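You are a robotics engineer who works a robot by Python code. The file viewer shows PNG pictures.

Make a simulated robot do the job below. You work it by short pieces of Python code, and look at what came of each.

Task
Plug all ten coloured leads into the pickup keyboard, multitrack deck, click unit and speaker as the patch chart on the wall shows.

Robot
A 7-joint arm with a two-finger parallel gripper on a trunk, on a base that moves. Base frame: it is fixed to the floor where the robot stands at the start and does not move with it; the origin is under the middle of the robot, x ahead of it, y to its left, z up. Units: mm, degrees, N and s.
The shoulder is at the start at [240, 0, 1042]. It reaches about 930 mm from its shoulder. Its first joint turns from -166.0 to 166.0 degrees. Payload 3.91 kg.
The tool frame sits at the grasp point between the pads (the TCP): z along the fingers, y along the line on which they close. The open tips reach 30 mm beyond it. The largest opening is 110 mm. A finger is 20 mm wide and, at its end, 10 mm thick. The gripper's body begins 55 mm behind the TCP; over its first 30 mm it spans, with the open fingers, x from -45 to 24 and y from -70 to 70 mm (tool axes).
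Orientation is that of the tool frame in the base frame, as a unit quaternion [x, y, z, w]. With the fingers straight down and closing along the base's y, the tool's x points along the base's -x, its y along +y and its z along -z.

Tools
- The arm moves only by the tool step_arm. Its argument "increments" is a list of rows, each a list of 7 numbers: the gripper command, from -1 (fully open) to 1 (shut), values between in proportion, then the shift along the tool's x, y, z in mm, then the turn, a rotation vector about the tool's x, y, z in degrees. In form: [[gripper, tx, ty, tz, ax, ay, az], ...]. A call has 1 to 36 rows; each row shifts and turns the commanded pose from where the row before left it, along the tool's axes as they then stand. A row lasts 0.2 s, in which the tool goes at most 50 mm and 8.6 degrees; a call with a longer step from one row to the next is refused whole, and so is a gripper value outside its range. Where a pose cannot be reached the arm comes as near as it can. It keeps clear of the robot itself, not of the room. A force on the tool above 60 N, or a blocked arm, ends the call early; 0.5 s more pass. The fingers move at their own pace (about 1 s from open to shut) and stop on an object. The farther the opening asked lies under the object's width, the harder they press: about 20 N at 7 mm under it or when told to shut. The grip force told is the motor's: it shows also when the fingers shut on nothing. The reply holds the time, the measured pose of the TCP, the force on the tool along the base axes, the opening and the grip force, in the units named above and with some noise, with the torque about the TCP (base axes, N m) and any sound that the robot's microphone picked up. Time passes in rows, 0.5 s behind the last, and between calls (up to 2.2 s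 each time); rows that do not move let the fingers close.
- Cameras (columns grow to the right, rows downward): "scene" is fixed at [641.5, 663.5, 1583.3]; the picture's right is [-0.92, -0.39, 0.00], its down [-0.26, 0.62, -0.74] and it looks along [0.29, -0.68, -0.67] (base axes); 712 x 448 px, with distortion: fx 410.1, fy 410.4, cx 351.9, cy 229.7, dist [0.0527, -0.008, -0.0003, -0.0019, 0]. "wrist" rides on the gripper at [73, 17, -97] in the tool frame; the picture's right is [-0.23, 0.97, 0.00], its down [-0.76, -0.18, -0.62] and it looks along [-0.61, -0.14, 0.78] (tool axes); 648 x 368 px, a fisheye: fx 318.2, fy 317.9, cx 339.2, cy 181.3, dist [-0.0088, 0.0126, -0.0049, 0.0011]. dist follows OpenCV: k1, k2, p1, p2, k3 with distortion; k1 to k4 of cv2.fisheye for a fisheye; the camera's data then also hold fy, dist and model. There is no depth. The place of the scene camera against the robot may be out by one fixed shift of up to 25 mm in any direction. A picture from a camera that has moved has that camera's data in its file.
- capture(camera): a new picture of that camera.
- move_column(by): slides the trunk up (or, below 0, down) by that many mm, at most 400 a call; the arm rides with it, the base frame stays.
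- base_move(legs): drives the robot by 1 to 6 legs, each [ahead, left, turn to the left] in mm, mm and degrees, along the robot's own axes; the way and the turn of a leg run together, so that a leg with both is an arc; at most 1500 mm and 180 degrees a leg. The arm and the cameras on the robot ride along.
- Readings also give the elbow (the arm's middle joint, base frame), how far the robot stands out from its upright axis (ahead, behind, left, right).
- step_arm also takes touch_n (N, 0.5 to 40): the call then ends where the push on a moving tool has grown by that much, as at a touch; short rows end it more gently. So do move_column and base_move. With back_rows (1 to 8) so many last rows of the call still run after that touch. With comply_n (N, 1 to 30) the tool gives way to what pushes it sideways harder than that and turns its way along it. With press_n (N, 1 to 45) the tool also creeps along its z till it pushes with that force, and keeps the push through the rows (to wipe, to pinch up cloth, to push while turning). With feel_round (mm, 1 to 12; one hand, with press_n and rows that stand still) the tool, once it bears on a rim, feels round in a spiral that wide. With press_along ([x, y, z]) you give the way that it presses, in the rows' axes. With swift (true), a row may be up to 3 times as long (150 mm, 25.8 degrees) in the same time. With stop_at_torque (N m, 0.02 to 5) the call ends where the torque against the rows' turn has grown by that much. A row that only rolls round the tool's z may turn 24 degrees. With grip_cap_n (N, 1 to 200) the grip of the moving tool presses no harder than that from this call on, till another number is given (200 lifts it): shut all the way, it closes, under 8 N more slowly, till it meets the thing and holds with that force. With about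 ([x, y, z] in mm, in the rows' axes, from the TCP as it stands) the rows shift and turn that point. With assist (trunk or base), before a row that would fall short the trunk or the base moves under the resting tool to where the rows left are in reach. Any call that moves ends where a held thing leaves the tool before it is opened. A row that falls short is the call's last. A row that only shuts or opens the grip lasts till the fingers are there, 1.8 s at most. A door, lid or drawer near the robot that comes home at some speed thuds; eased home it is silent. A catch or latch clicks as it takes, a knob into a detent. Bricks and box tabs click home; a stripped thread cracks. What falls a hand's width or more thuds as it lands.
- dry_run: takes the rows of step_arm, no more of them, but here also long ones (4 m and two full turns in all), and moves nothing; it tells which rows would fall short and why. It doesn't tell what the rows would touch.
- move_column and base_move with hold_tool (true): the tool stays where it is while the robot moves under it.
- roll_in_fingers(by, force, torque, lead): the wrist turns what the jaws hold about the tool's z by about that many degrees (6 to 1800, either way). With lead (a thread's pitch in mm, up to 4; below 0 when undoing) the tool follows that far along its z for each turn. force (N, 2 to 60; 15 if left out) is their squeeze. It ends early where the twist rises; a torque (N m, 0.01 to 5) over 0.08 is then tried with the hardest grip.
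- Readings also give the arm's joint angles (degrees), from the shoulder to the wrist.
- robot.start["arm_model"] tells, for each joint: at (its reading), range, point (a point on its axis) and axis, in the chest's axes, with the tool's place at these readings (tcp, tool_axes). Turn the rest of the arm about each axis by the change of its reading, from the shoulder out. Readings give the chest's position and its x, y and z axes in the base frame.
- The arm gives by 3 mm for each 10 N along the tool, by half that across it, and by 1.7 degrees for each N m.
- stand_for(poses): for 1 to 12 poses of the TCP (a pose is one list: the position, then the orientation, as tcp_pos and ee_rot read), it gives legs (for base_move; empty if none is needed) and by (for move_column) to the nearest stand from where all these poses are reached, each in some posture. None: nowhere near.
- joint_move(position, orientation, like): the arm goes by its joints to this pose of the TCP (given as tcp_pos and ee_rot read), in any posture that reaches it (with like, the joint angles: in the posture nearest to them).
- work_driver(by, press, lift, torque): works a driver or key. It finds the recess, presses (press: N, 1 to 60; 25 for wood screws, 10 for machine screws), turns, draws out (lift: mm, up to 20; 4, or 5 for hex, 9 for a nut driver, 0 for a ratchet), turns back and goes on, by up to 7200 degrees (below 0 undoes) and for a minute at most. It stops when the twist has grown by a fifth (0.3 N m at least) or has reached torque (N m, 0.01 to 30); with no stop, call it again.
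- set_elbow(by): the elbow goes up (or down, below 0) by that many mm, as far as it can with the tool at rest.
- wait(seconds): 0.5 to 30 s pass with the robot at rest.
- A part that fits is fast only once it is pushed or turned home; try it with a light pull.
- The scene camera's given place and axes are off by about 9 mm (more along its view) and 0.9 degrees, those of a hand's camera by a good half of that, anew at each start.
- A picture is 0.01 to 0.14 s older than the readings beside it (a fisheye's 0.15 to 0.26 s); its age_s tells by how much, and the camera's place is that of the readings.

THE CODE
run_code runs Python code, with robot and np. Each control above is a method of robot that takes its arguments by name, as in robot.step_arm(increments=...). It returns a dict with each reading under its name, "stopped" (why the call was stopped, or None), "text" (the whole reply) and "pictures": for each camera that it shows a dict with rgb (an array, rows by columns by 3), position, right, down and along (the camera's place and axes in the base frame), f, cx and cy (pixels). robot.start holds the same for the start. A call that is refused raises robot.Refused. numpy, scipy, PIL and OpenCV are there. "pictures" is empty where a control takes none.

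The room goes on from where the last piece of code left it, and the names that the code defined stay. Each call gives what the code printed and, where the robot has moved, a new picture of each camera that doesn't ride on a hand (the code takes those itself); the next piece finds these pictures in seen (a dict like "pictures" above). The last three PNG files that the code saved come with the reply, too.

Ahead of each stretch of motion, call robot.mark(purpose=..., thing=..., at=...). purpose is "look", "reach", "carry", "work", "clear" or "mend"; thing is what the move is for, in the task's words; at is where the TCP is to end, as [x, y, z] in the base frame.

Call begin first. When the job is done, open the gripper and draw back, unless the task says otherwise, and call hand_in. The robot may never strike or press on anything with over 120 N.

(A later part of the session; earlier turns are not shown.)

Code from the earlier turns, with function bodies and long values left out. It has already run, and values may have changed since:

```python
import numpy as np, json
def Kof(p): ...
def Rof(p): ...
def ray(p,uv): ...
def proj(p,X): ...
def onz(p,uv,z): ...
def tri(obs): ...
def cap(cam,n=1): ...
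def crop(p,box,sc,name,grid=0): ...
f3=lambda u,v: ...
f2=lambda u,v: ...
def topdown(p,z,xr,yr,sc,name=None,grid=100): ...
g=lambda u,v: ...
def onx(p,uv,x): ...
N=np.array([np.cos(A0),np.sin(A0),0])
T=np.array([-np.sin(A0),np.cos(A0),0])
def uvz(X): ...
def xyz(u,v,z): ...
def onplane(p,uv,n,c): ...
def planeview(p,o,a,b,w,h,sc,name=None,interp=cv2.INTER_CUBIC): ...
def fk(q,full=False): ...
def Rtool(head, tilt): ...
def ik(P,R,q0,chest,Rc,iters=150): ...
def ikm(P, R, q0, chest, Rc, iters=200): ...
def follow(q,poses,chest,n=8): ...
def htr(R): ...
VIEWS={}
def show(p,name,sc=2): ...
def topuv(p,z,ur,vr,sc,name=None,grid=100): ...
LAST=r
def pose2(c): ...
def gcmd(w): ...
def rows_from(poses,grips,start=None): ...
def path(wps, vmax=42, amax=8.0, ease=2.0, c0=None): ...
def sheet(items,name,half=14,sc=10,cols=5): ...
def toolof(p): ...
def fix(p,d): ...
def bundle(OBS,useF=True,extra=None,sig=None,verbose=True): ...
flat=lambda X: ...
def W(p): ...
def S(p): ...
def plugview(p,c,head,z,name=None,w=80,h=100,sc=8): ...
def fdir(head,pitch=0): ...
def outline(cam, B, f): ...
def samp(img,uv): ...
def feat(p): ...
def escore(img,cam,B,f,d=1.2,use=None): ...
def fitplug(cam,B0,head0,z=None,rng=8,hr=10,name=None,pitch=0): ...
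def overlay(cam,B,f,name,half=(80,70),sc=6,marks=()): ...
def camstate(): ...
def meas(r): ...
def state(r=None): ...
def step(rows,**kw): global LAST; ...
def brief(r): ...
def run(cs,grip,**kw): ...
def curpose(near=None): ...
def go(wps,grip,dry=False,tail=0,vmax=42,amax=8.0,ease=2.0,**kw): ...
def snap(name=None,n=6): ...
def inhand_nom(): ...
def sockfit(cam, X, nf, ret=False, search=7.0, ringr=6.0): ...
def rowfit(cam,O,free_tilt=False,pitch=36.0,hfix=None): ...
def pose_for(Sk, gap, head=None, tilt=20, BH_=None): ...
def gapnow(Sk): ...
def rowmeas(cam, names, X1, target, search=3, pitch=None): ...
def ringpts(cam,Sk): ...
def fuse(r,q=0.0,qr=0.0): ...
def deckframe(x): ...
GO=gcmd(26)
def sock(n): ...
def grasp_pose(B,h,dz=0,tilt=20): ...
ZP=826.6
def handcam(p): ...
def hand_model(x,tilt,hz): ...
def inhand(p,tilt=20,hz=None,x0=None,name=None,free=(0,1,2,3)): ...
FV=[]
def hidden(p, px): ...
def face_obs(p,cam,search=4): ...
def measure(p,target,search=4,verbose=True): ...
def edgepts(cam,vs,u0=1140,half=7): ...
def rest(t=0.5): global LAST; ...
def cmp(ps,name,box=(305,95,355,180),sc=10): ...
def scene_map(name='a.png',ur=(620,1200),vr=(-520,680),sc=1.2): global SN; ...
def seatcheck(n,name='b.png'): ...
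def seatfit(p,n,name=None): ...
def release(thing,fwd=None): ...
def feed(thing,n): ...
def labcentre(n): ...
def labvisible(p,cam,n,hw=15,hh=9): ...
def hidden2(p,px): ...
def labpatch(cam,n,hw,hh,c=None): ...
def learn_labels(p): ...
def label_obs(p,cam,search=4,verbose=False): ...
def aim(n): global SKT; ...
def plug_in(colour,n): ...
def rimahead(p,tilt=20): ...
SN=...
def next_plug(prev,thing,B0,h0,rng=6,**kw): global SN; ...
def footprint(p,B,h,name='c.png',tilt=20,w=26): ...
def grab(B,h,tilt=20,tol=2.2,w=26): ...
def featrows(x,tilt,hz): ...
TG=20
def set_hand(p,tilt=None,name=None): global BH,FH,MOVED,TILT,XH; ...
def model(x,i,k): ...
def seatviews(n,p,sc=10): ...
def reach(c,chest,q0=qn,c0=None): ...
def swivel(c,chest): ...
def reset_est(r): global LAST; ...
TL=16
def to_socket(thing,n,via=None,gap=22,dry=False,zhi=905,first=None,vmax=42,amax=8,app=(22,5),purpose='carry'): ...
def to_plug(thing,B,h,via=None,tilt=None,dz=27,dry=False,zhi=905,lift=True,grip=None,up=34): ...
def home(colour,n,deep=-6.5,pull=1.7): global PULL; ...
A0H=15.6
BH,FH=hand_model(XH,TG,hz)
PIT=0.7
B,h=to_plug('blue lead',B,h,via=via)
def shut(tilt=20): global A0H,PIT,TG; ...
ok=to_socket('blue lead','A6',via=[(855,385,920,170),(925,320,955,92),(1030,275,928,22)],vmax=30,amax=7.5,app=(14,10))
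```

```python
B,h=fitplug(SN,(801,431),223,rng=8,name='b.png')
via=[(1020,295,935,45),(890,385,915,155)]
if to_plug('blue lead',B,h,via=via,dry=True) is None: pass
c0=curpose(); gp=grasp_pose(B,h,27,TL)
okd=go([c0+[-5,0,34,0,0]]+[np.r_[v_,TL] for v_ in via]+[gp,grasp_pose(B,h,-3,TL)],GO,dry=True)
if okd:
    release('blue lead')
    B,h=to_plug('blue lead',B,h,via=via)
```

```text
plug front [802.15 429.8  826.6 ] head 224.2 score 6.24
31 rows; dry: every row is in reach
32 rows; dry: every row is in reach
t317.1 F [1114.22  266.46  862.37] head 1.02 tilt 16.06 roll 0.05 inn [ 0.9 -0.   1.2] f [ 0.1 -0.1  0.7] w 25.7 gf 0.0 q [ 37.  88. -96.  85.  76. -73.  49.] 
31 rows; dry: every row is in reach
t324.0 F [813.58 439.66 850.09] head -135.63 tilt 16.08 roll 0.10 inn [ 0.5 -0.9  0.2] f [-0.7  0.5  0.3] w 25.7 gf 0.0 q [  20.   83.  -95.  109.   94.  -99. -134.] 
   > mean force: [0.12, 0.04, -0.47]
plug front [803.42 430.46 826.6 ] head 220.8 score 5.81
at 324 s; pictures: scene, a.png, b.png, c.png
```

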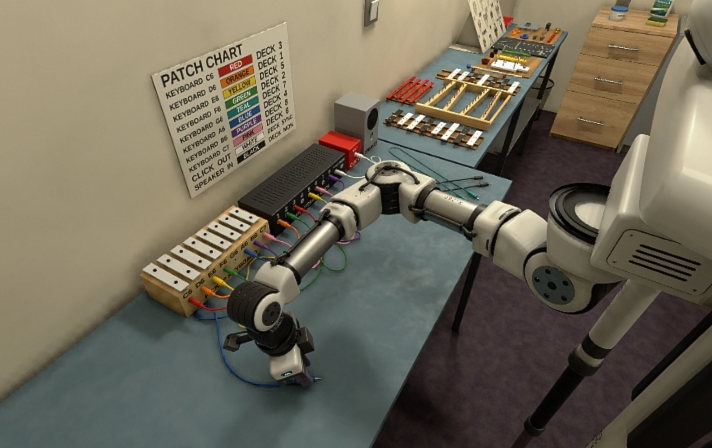

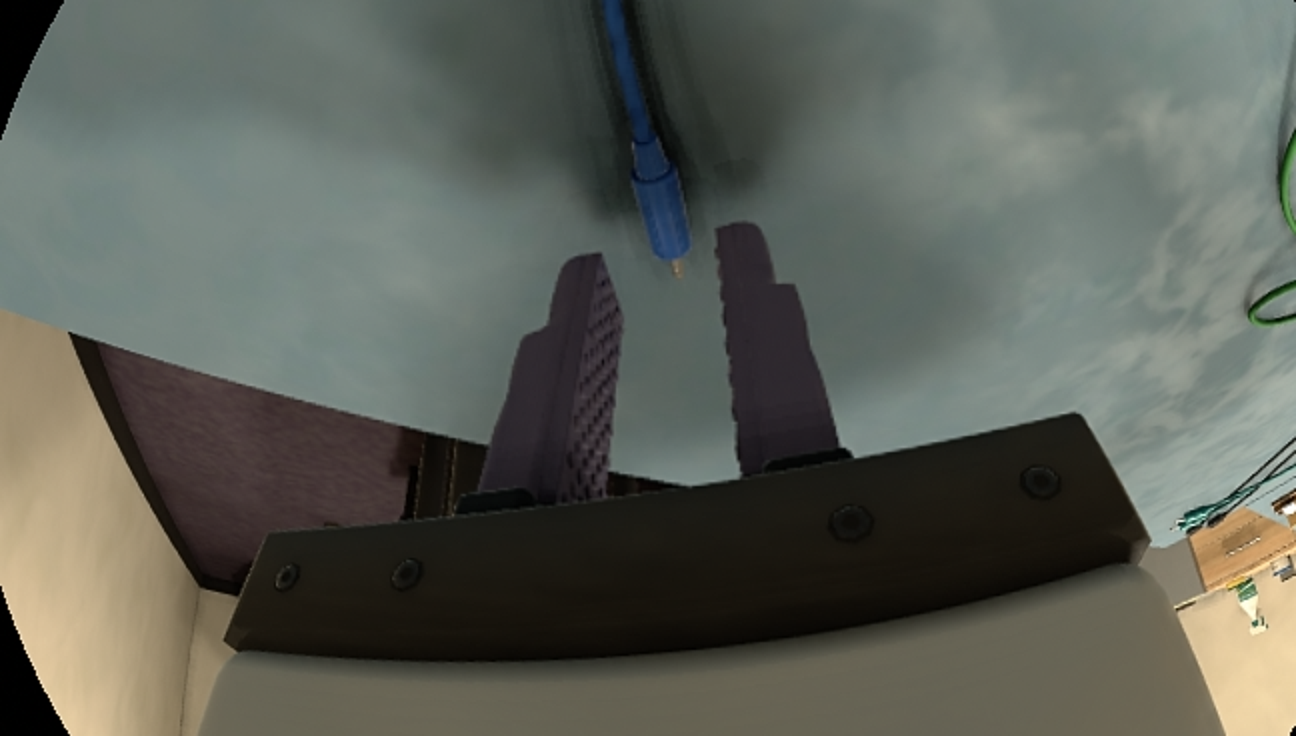

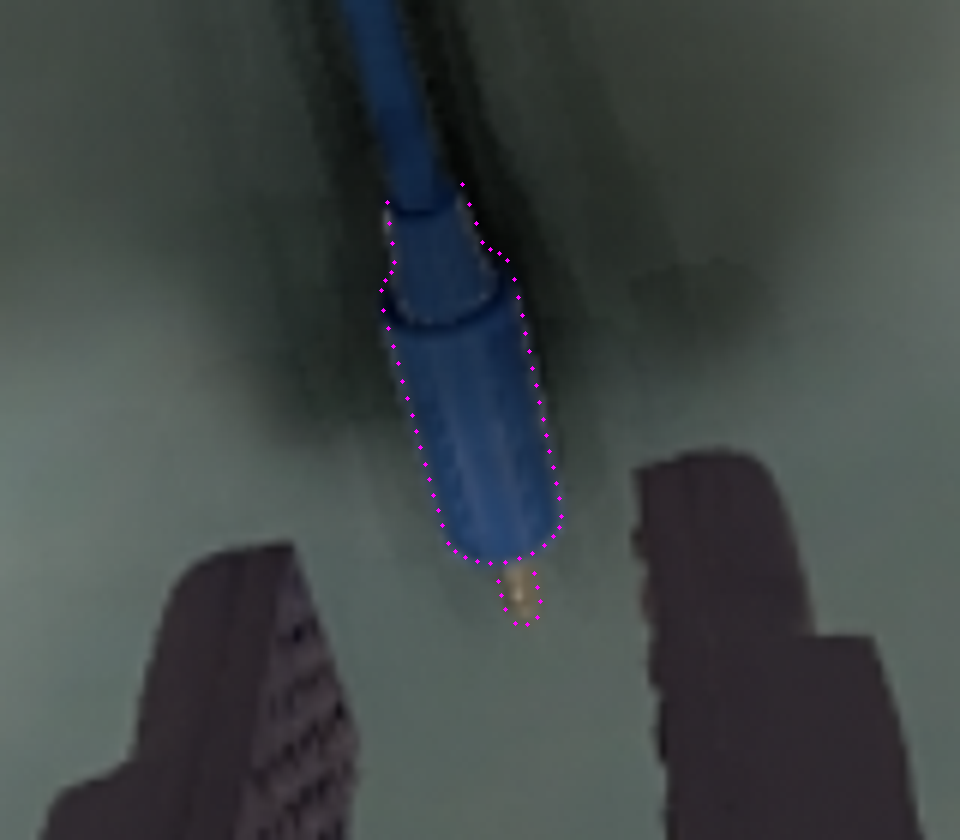

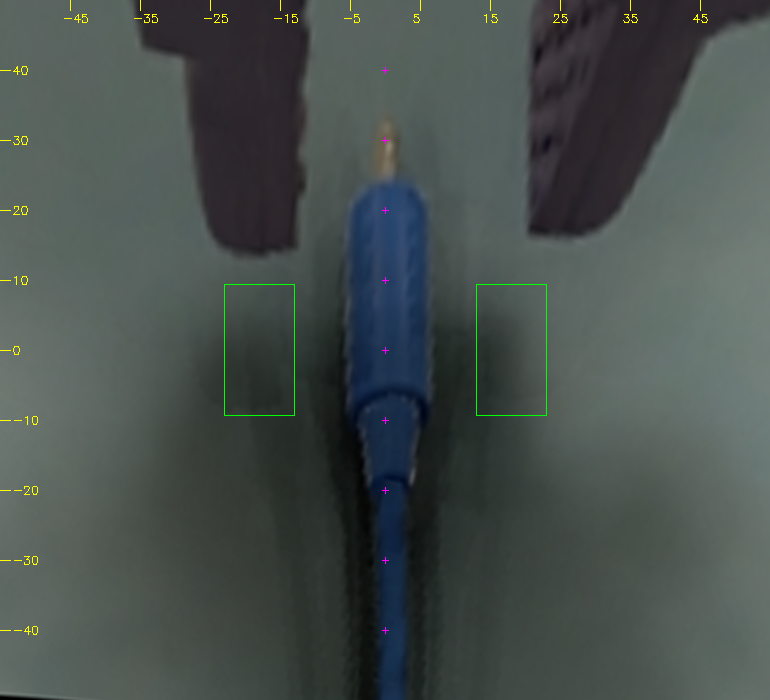

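```python
ok=grab(B,h,tilt=TL); print(ok,A0H)
cmp([FV[-4],FV[-1],VIEWS['held']],'b.png')
```

```text
t326.8 F [814.36 440.75 822.71] head -139.14 tilt 16.05 roll -0.02 inn [-1.3  0.6  0. ] f [ 0.8  0.8 -0.5] w 25.7 gf 0.0 q [  20.   81.  -97.  108.   91.  -97. -132.] STOP
   > stopped in row 11: the force on the tool changed by as much as was asked; the commanded pose now lies on the row's line, as far along as the tool got
t327.9 F [814.13 440.86 822.69] head -139.13 tilt 16.07 roll -0.02 inn [-0.7  0.3 -0. ] f [-0.8  0.1  0.1] w 10.8 gf 20.1 q [  20.   81.  -97.  108.   91.  -97. -132.] 
   > mean force: [-0.01, -0.19, -0.18]
rim 16.95 (q 13), at grasp 16.95
True 16.950000000000085
at 328 s; pictures: scene, c.png, b.png
```

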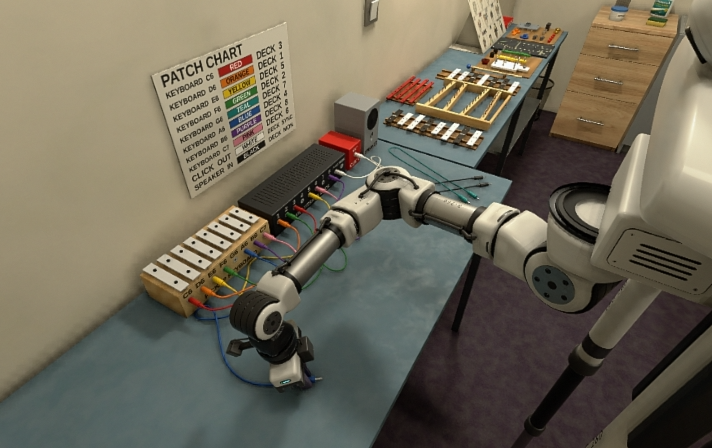

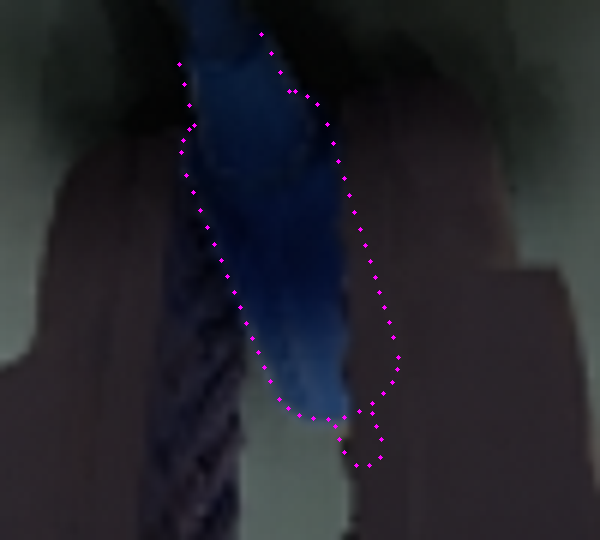

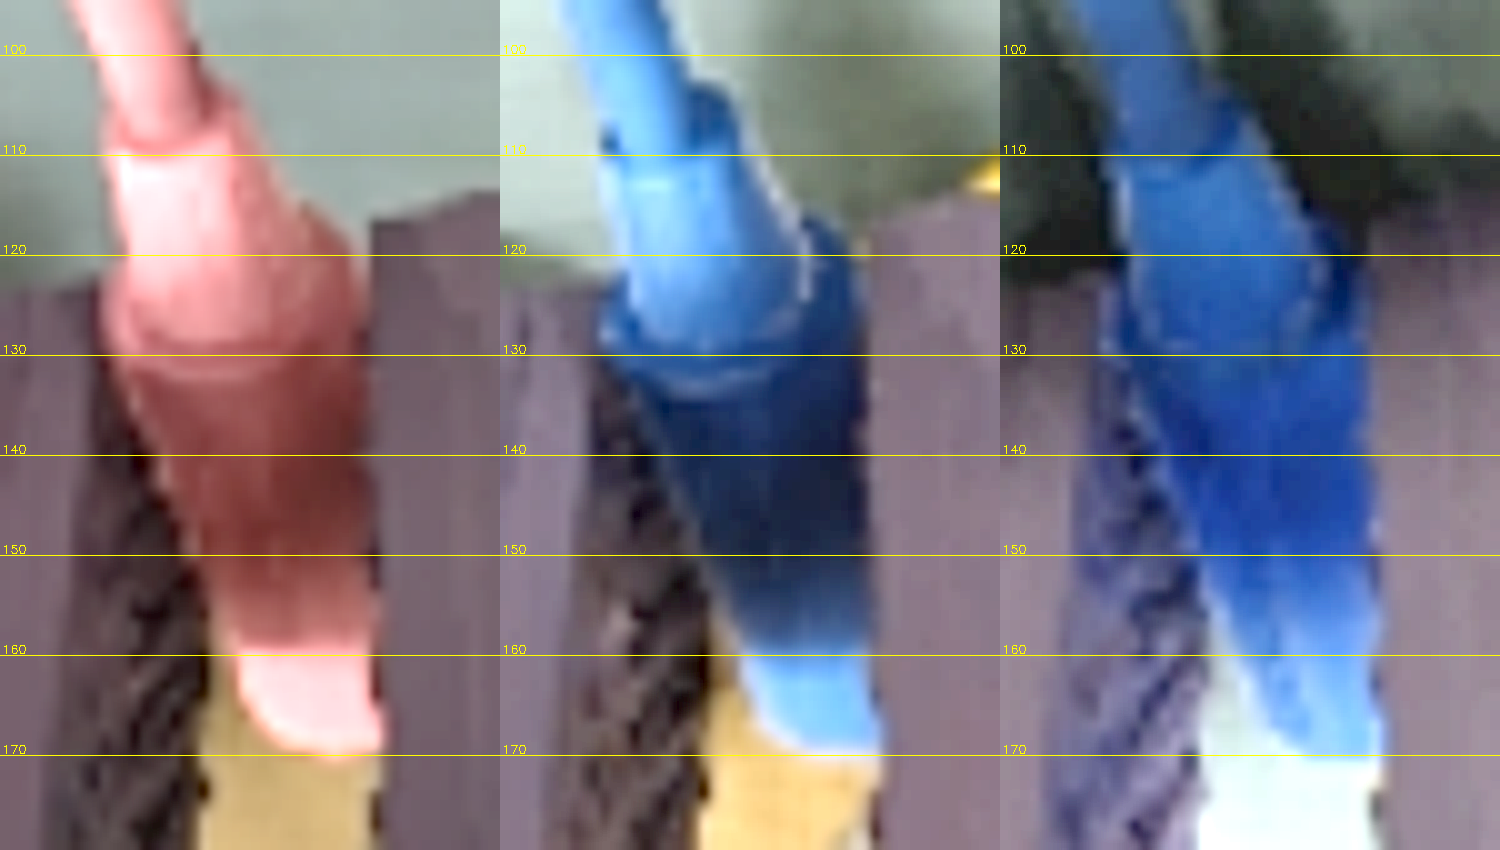

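```python
A0H=16.5; set_hand(VIEWS['held'])
ok=to_socket('blue lead','d4',via=[(828,420,920,168),(868,345,955,88),(950,180,955,28),(1042,55,925,6)],vmax=28,amax=7.5,app=(14,10)); print(ok)
```

```text
rim 16.95 (q 13), at grasp 16.50
38 rows; dry: every row is in reach
t337.1 F [1096.67   29.78  861.22] head 1.12 tilt 16.08 roll -0.11 inn [-1.  -0.6 -0.9] f [ 0.6 -0.2 -0.8] w 10.8 gf 19.8 q [ 60.  86. -94.  82.  80. -71.  23.] 
   > mean force: [0.06, -0.05, -0.21]
rim 17.30 (q 36), at grasp 16.50
face d7:0.3 MON:0.5 Ld1:0.3 Ld2:0.4 Ld3:0.3 Ld7:0.2 Ld8:0.6 LSYNC:0.3 Ld6:0.6 LC7:0.3 | shift [0.   0.72 0.65] turn [0.22 0.01 0.  ] sd [0.07 0.04 0.04]
d4 - tip [8.27 1.1  0.9 ]
True
at 337 s; pictures: scene, a.png, b.png
```

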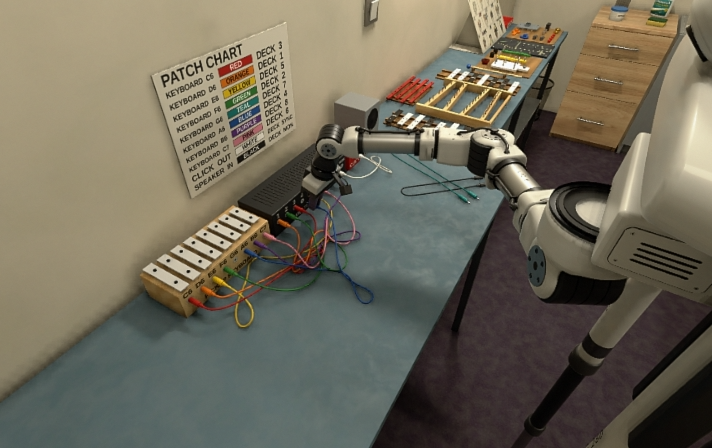

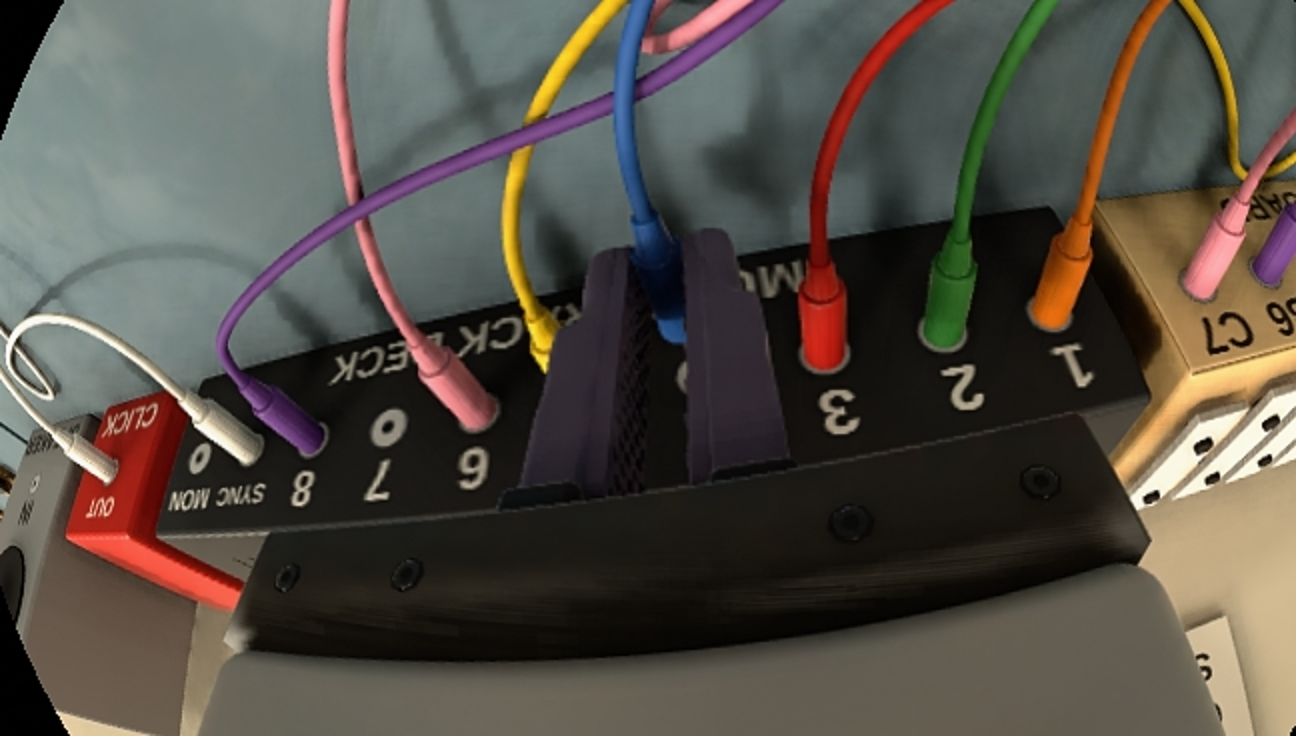

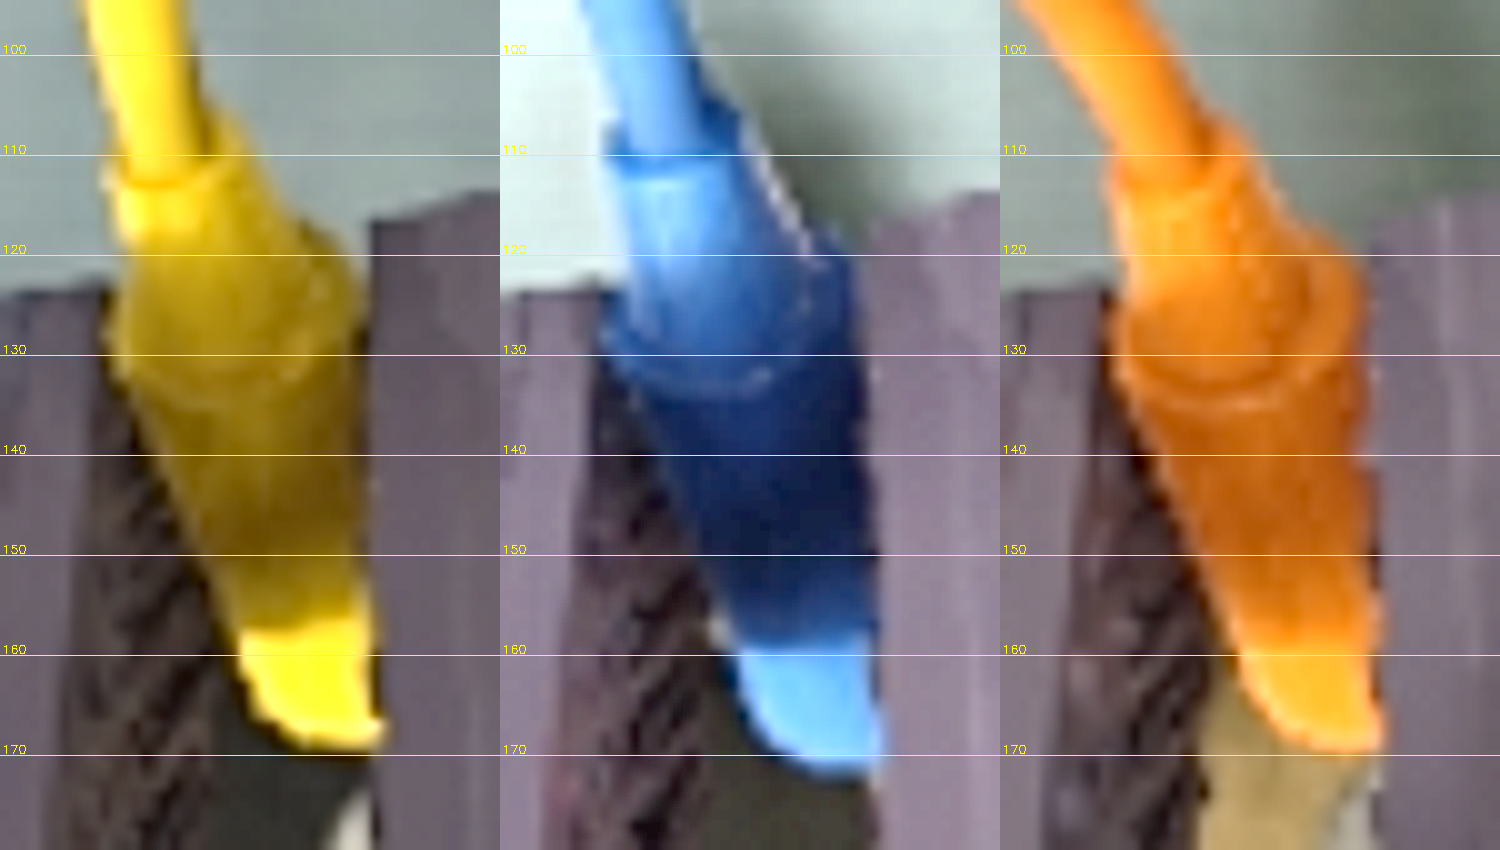

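```python
A0H=16.95; set_hand(FV[-1])
plug_in('blue','d4')
scene_map('a.png')
print(LAST['robot x, y, heading'],LAST['chest position'],uvz(np.array(LAST['chest position'])),LAST['stands out'],LAST['trunk travel left (down, up)'])
```

```text
rim 17.30 (q 36), at grasp 16.95
t338.7 F [1108.79   31.11  862.16] head 0.97 tilt 15.99 roll 0.00 inn [ 0.3  0.4 -0.6] f [-2.2  0.8  2.2] w 10.7 gf 20.2 q [ 58.  86. -93.  79.  80. -72.  22.] 
gap 9.9
t341.9 F [1117.04   31.17  862.22] head 0.98 tilt 16.03 roll 0.01 inn [ 0.1  0.1 -0.6] f [ 3.4 -0.8  1.7] w 10.7 gf 19.4 q [ 56.  85. -92.  77.  80. -71.  21.] 
   > mean force: [2.76, -0.77, 0.87]
   > heard: snap
socket - barrel front [-0.21  0.07 -1.46] sd [0.08 0.04 0.05]
pull 2.8
SEATED blue d4
[265.0, 173.6, -8.4] [402.7, 153.9, 1142.6] [ 375.64  211.54 1142.6 ] [901.0, 340.0, 340.0, 344.0] [-661.0, 21.0]
at 342 s; pictures: scene, b.png, a.png
```

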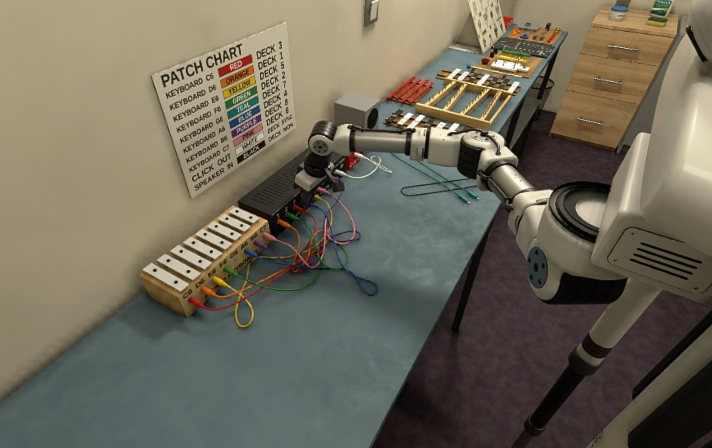

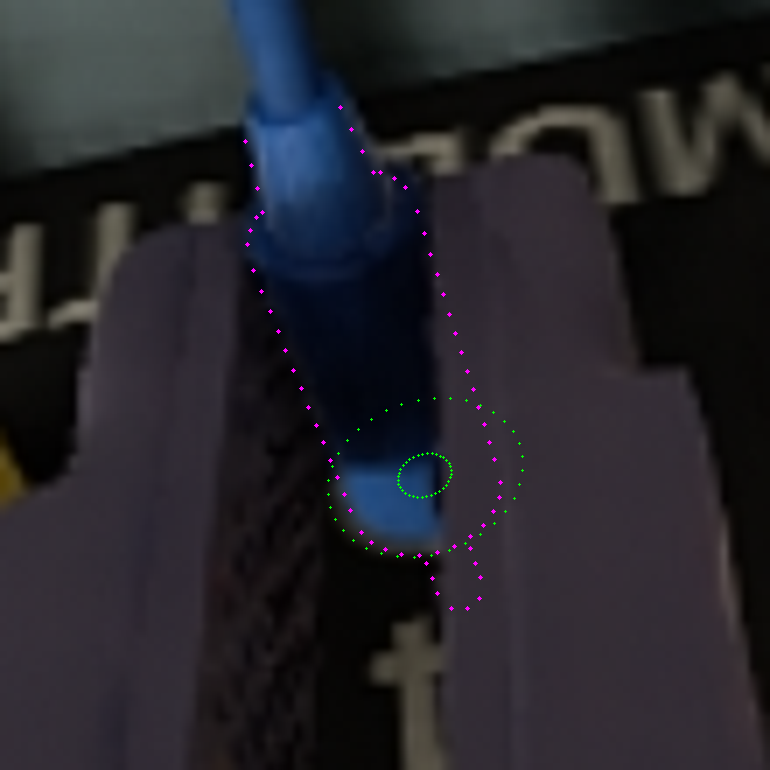

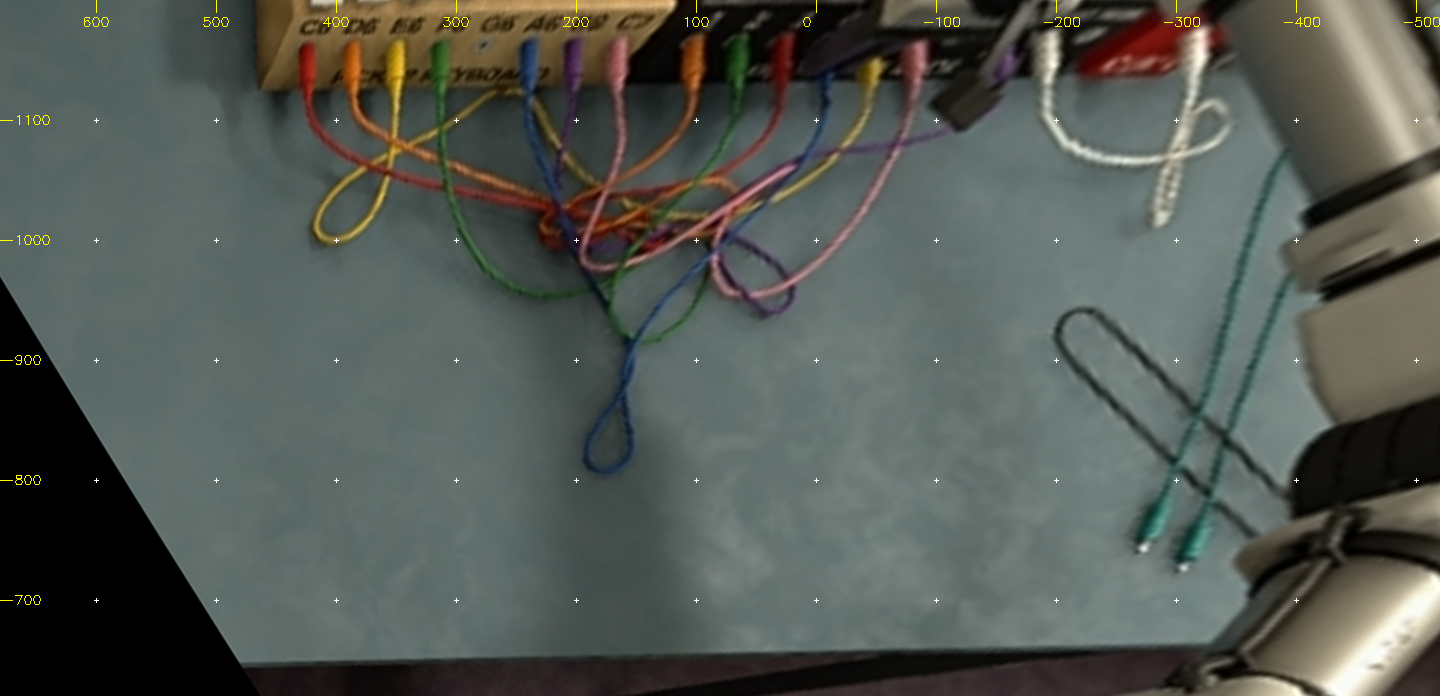

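```python
ch0=np.array(LAST['chest position']); print(uvz(ch0))
tg={'tA':grasp_pose((751,-274,ZP),157,0,16),'tB':grasp_pose((735,-308,ZP),157,0,16),
 'G6':pose_for(sock('G6'),-6,tilt=16),'d7':pose_for(sock('d7'),-6,tilt=16),'MON':pose_for(sock('MON'),-6,tilt=16),'IN':pose_for(sock('IN'),-6,tilt=27),
 'kA':grasp_pose((728,-395,ZP),-135,0,16),'kB':grasp_pose((755,-425,ZP),-135,0,27),'kA27':grasp_pose((728,-395,ZP),-135,0,27),'kB16':grasp_pose((755,-425,ZP),-135,0,16)}
for du,dv in [(12,-130),(12,-160),(12,-190),(12,-230),(12,-270),(12,-310)]:
    ch=ch0+du*N+dv*T
    print(du,dv,' '.join('%s:%s'%(k,reach(c,ch)) for k,c in tg.items()))
```

```text
[ 375.64  211.54 1142.6 ]
12 -130 tA:15(j7) tB:10(j7) G6:36(j6) d7:40(j6) MON:40(j6) IN:32(j4) kA:26(j6) kB:22(j6) kA27:21(j6) kB16:27(j6)
12 -160 tA:20(j7) tB:15(j7) G6:35(j6) d7:39(j6) MON:40(j6) IN:44(j4) kA:26(j6) kB:21(j6) kA27:21(j6) kB16:26(j6)
12 -190 tA:25(j7) tB:19(j7) G6:35(j6) d7:39(j6) MON:40(j6) IN:45(j2) kA:25(j6) kB:21(j6) kA27:20(j6) kB16:26(j6)
12 -230 tA:27(j6) tB:25(j7) G6:35(j6) d7:39(j6) MON:40(j6) IN:46(j2) kA:24(j7) kB:19(j6) kA27:17(j7) kB16:25(j6)
12 -270 tA:28(j4) tB:27(j6) G6:35(j6) d7:38(j6) MON:40(j6) IN:46(j2) kA:17(j7) kB:16(j7) kA27:11(j7) kB16:22(j7)
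12 -310 tA:24(j4) tB:25(j4) G6:36(j6) d7:38(j6) MON:39(j6) IN:45(j2) kA:11(j7) kB:9(j7) kA27:4(j7) kB16:15(j7)
at 342 s; pictures: none, as the robot has not moved
```

```python
release('blue lead')
c0=curpose(); wps=[c0+[-5,0,34,0,0],[1000,5,940,32,TL]]
if go(wps,GO,dry=True):
    go(wps,GO)
    robot.mark(purpose='reach',thing='teal lead',at=list(pose2(np.array([1012,-185,940,32,TL]))[0]))
    r=robot.base_move(legs=[[12,-190,0]]); print(r['text'][:600]); reset_est(r)
    print(r['robot x, y, heading'],uvz(np.array(r['chest position'])))
    scene_map('a.png')
```

```text
t342.8 F [1117.97   31.03  862.04] head 0.86 tilt 16.03 roll -0.03 inn [-0.8 -0.5 -0.7] f [-0.8 -0.3  0.3] w 26.0 gf 0.1 q [ 56.  85. -92.  77.  80. -72.  21.] 
7 rows; dry: every row is in reach
t344.6 F [999.82   4.66 939.97] head 31.92 tilt 16.18 roll 0.00 inn [-0.7 -1.  -0.2] f [0.3 0.8 0.2] w 26.0 gf 0.0 q [ 76.  89. -86.  97.  92. -78. -11.] 
time: 346.9
tcp_pos: [967.6, -332.8, 970.4]
ee_rot: [-0.2, 0.97, 0.029, 0.139]
wrist_force: [-0.5, 0.1, -0.5]
torque: [-0.04, 0.03, -0.01]
width: 26.0
finger_force: 0.0
joint angles: [76.1, 88.7, -85.9, 97.3, 92.3, -78.2, -10.5]
elbow: [556.8, -402.8, 1140.4]
trunk travel left (down, up): [-660.0, 22.0]
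robot x, y, heading: [245.2, -12.1, -8.0]
stands out: [793.0, 340.0, 340.0, 403.0]
chest position: [386.4, -33.0, 1145.5]
chest axes: [[0.99, -0.1413, -0.0001], [0.1413, 0.99, -0.0003], [0.0002, 0.0003, 1.0]]
t346.9 F [1013.29 -181.49  940.67] head 31.80 tilt 16.33 roll 0.08 inn [0. 0. 0.] f [-0.5  0.  -0.5] w 26.0 gf 0.0 q [ 76.  89. -86.  97.  92. -78. -10.] 
[245.2, -12.1, -8.0] [ 387.05   24.27 1145.5 ]
at 347 s; pictures: scene, a.png
```

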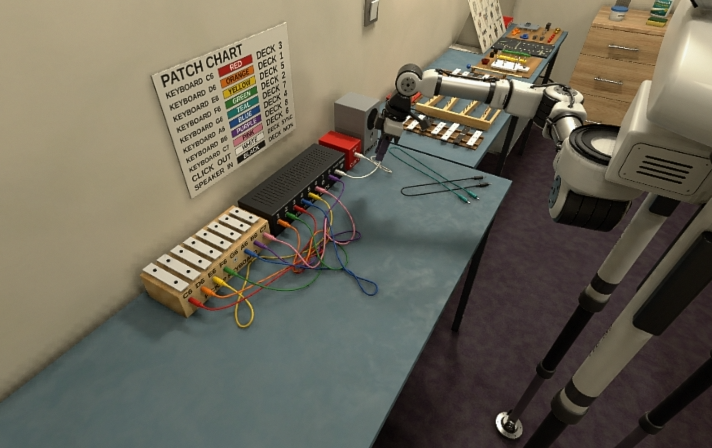

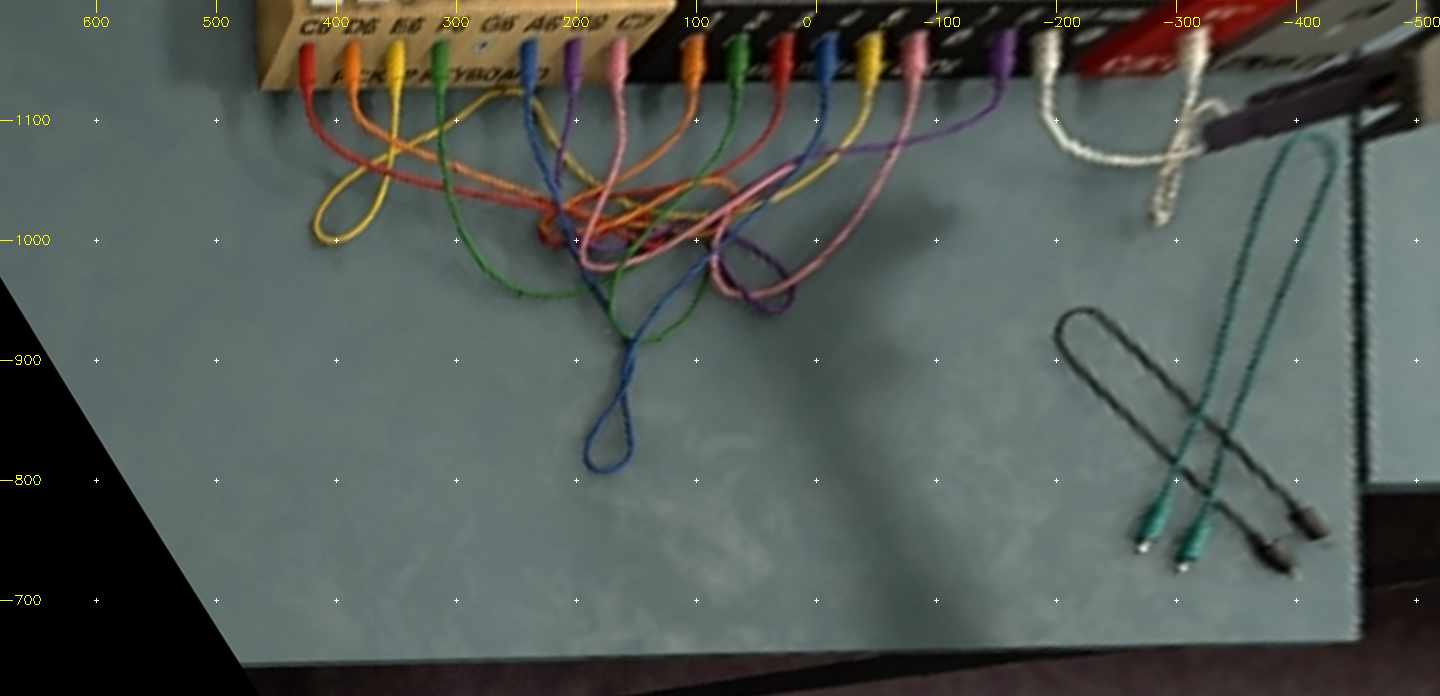

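```python
B,h=fitplug(SN,(751,-274.5),157,rng=6,name='b.png')
res=to_plug('teal lead',B,h,via=[(860,-245,905,108)],lift=False)
if res: B,h=res
```

```text
plug front [ 751.34 -270.63  826.6 ] head 154.3 score 5.63
18 rows; dry: every row is in reach
t351.1 F [ 764.02 -277.8   849.88] head 154.28 tilt 15.85 roll -0.06 inn [-1.5 -0.7 -0. ] f [ 1.2 -0.3 -1. ] w 26.0 gf 0.2 q [ 100.   83.  -95.  109.   91. -100. -144.] 
   > mean force: [-0.18, -0.15, 0.21]
plug front [ 751.05 -275.18  826.6 ] head 157.2 score 5.49
at 351 s; pictures: scene, a.png, b.png, c.png
```

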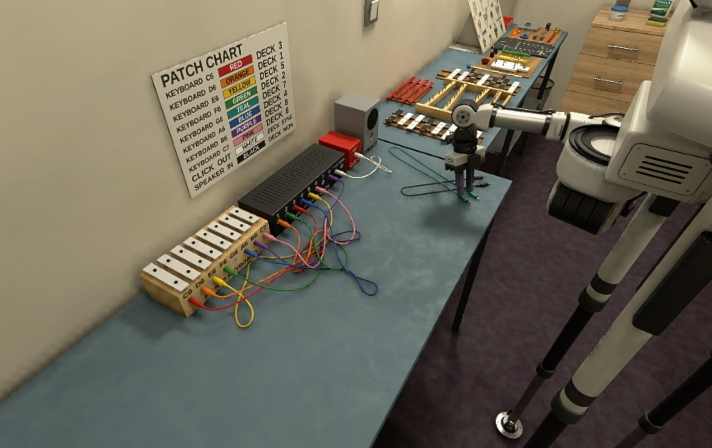

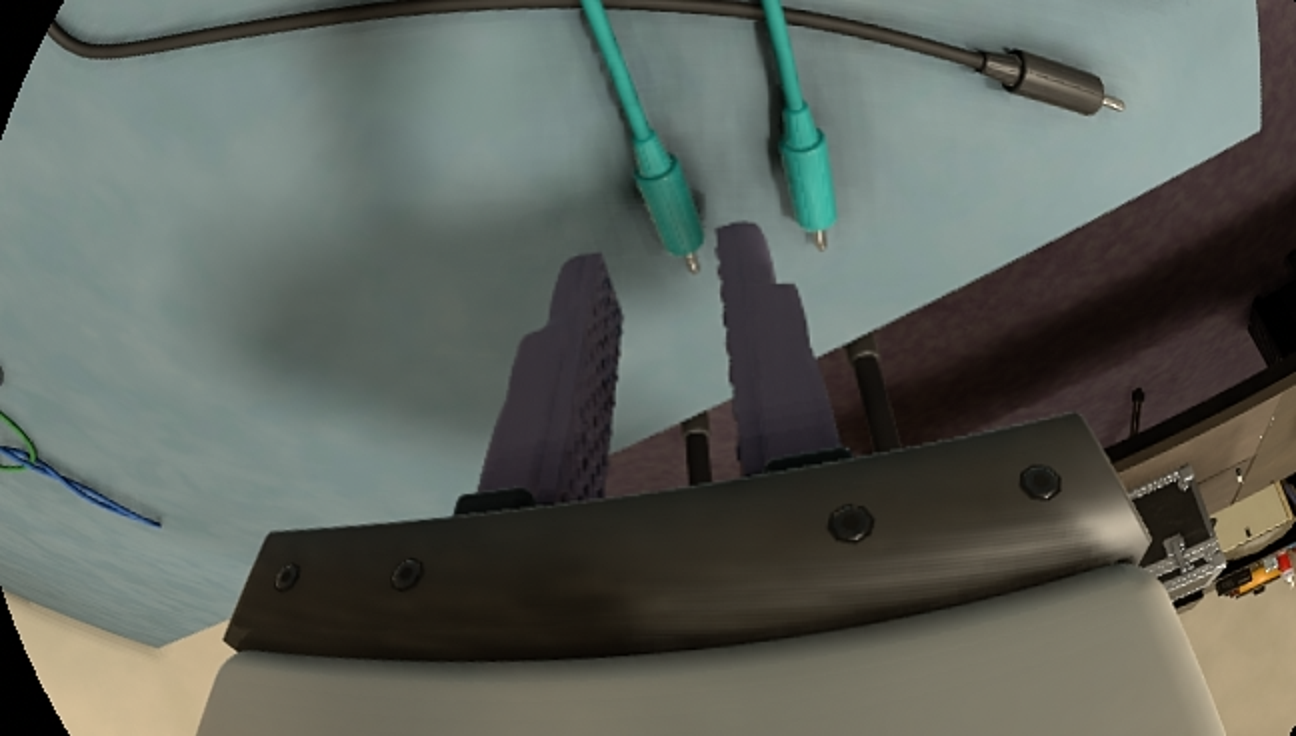

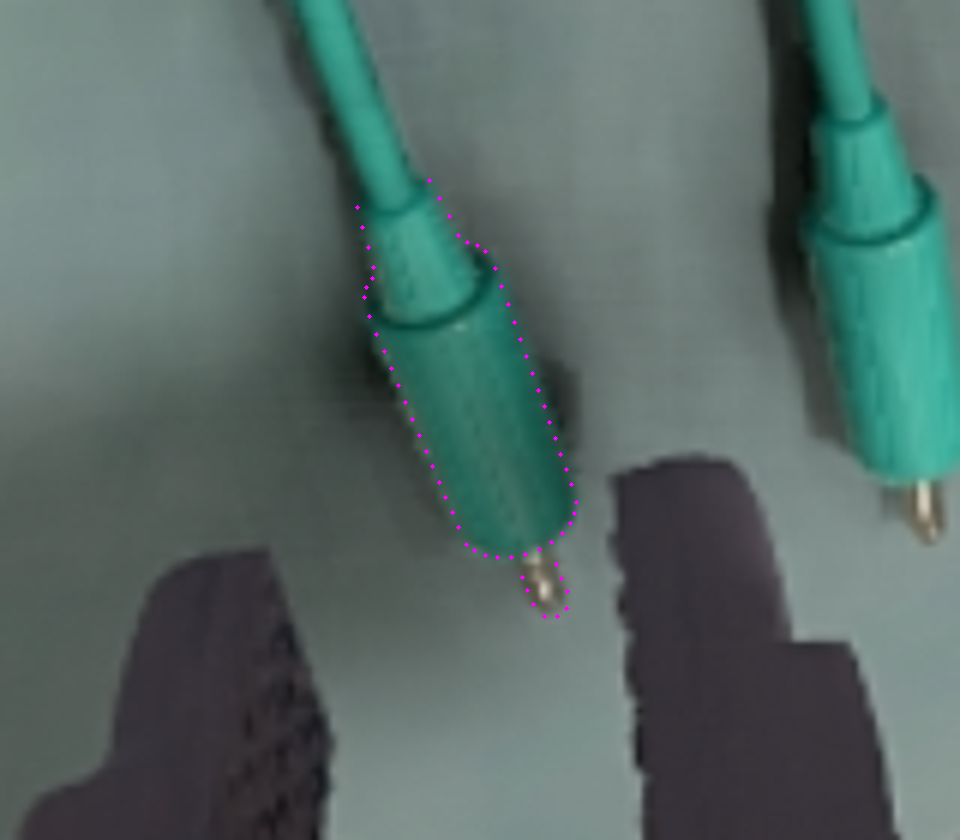

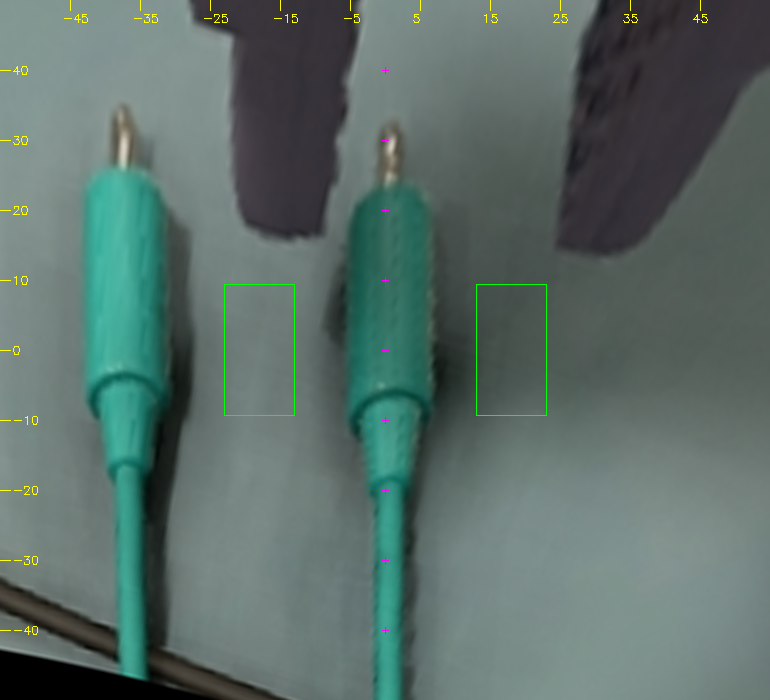

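```python
ok=grab(B,h,tilt=TL); print(ok,A0H)
cmp([FV[-5],FV[-1],VIEWS['held']],'b.png')
```

```text
t353.6 F [ 765.3  -281.25  822.13] head 157.33 tilt 15.99 roll 0.07 inn [ 0.3 -0.2 -0.2] f [1.  0.6 1. ] w 26.0 gf 0.1 q [  99.   81.  -98.  108.   88.  -99. -147.] STOP
   > stopped in row 10: the force on the tool changed by as much as was asked; the commanded pose now lies on the row's line, as far along as the tool got
t354.6 F [ 765.48 -281.29  822.21] head 157.36 tilt 15.99 roll 0.12 inn [ 0.6 -0.   0.1] f [ 0.1 -0.1  0.6] w 10.8 gf 19.6 q [  99.   81.  -98.  108.   88.  -99. -147.] 
   > mean force: [0.23, -0.22, 0.05]
rim 16.15 (q 25), at grasp 16.15
True 16.150000000000073
at 355 s; pictures: scene, c.png, b.png
```

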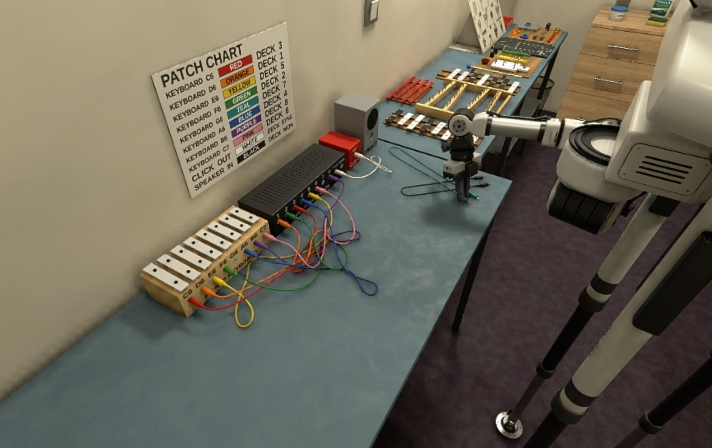

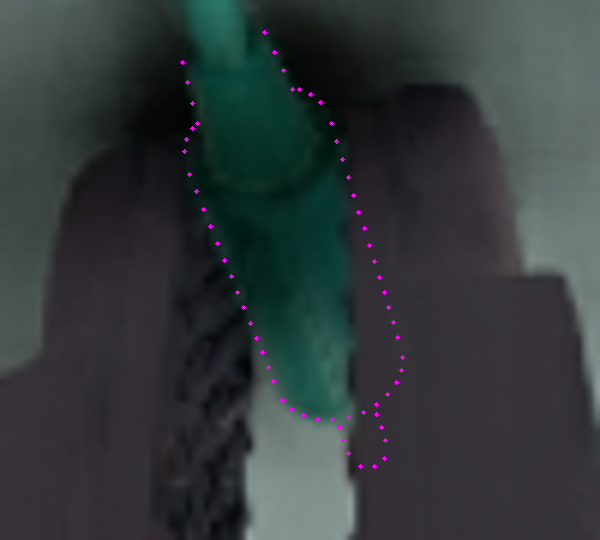

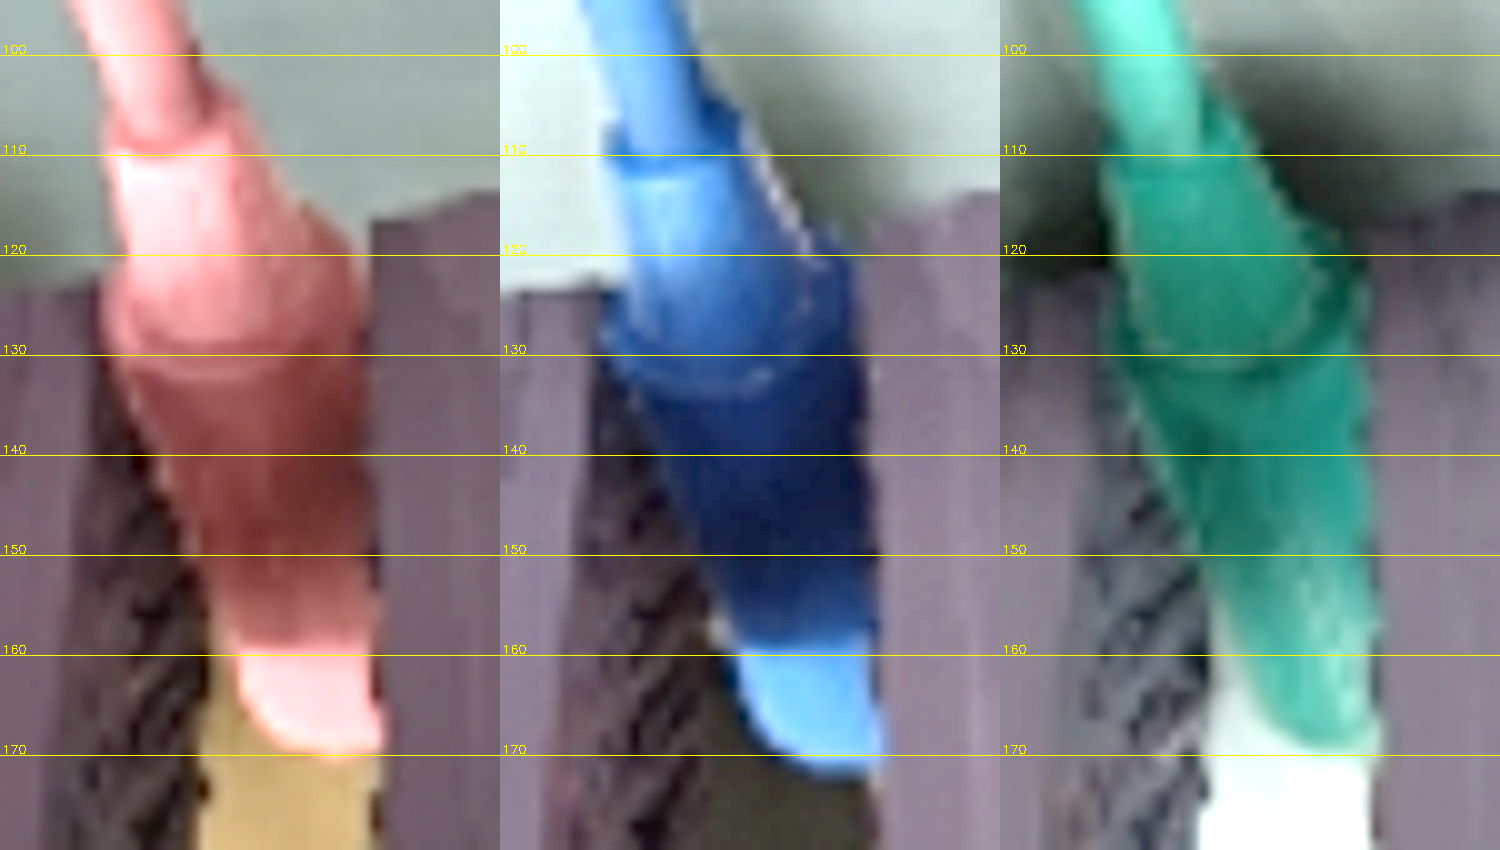

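```python
ok=to_socket('teal lead','d7',via=[(800,-205,905,105),(915,-115,935,45),(1045,-78,925,8)],vmax=30,amax=7.5,app=(9,14)); print(ok)
```

```text
26 rows; dry: every row is in reach
t360.9 F [1099.63  -74.64  862.2 ] head 1.22 tilt 15.84 roll 0.03 inn [0.2 0.2 0.5] f [-0.2  0.3 -1.3] w 10.8 gf 19.9 q [ 56.  87. -95.  90.  78. -71.  35.] 
   > mean force: [0.16, -0.11, 0.03]
rim 16.90 (q 43), at grasp 16.15
face MON:1.1 Ld2:0.6 Ld3:0.0 Ld4:0.8 LSYNC:0.2 LMON:0.6 Ld5:0.2 LOUT:1.1 | shift [-0.62  0.54 -0.63] turn [ 0.02  0.04 -0.03] sd [0.06 0.06 0.04]
d7 - tip [ 6.88  0.32 -1.23]
True
at 361 s; pictures: scene, a.png, b.png
```

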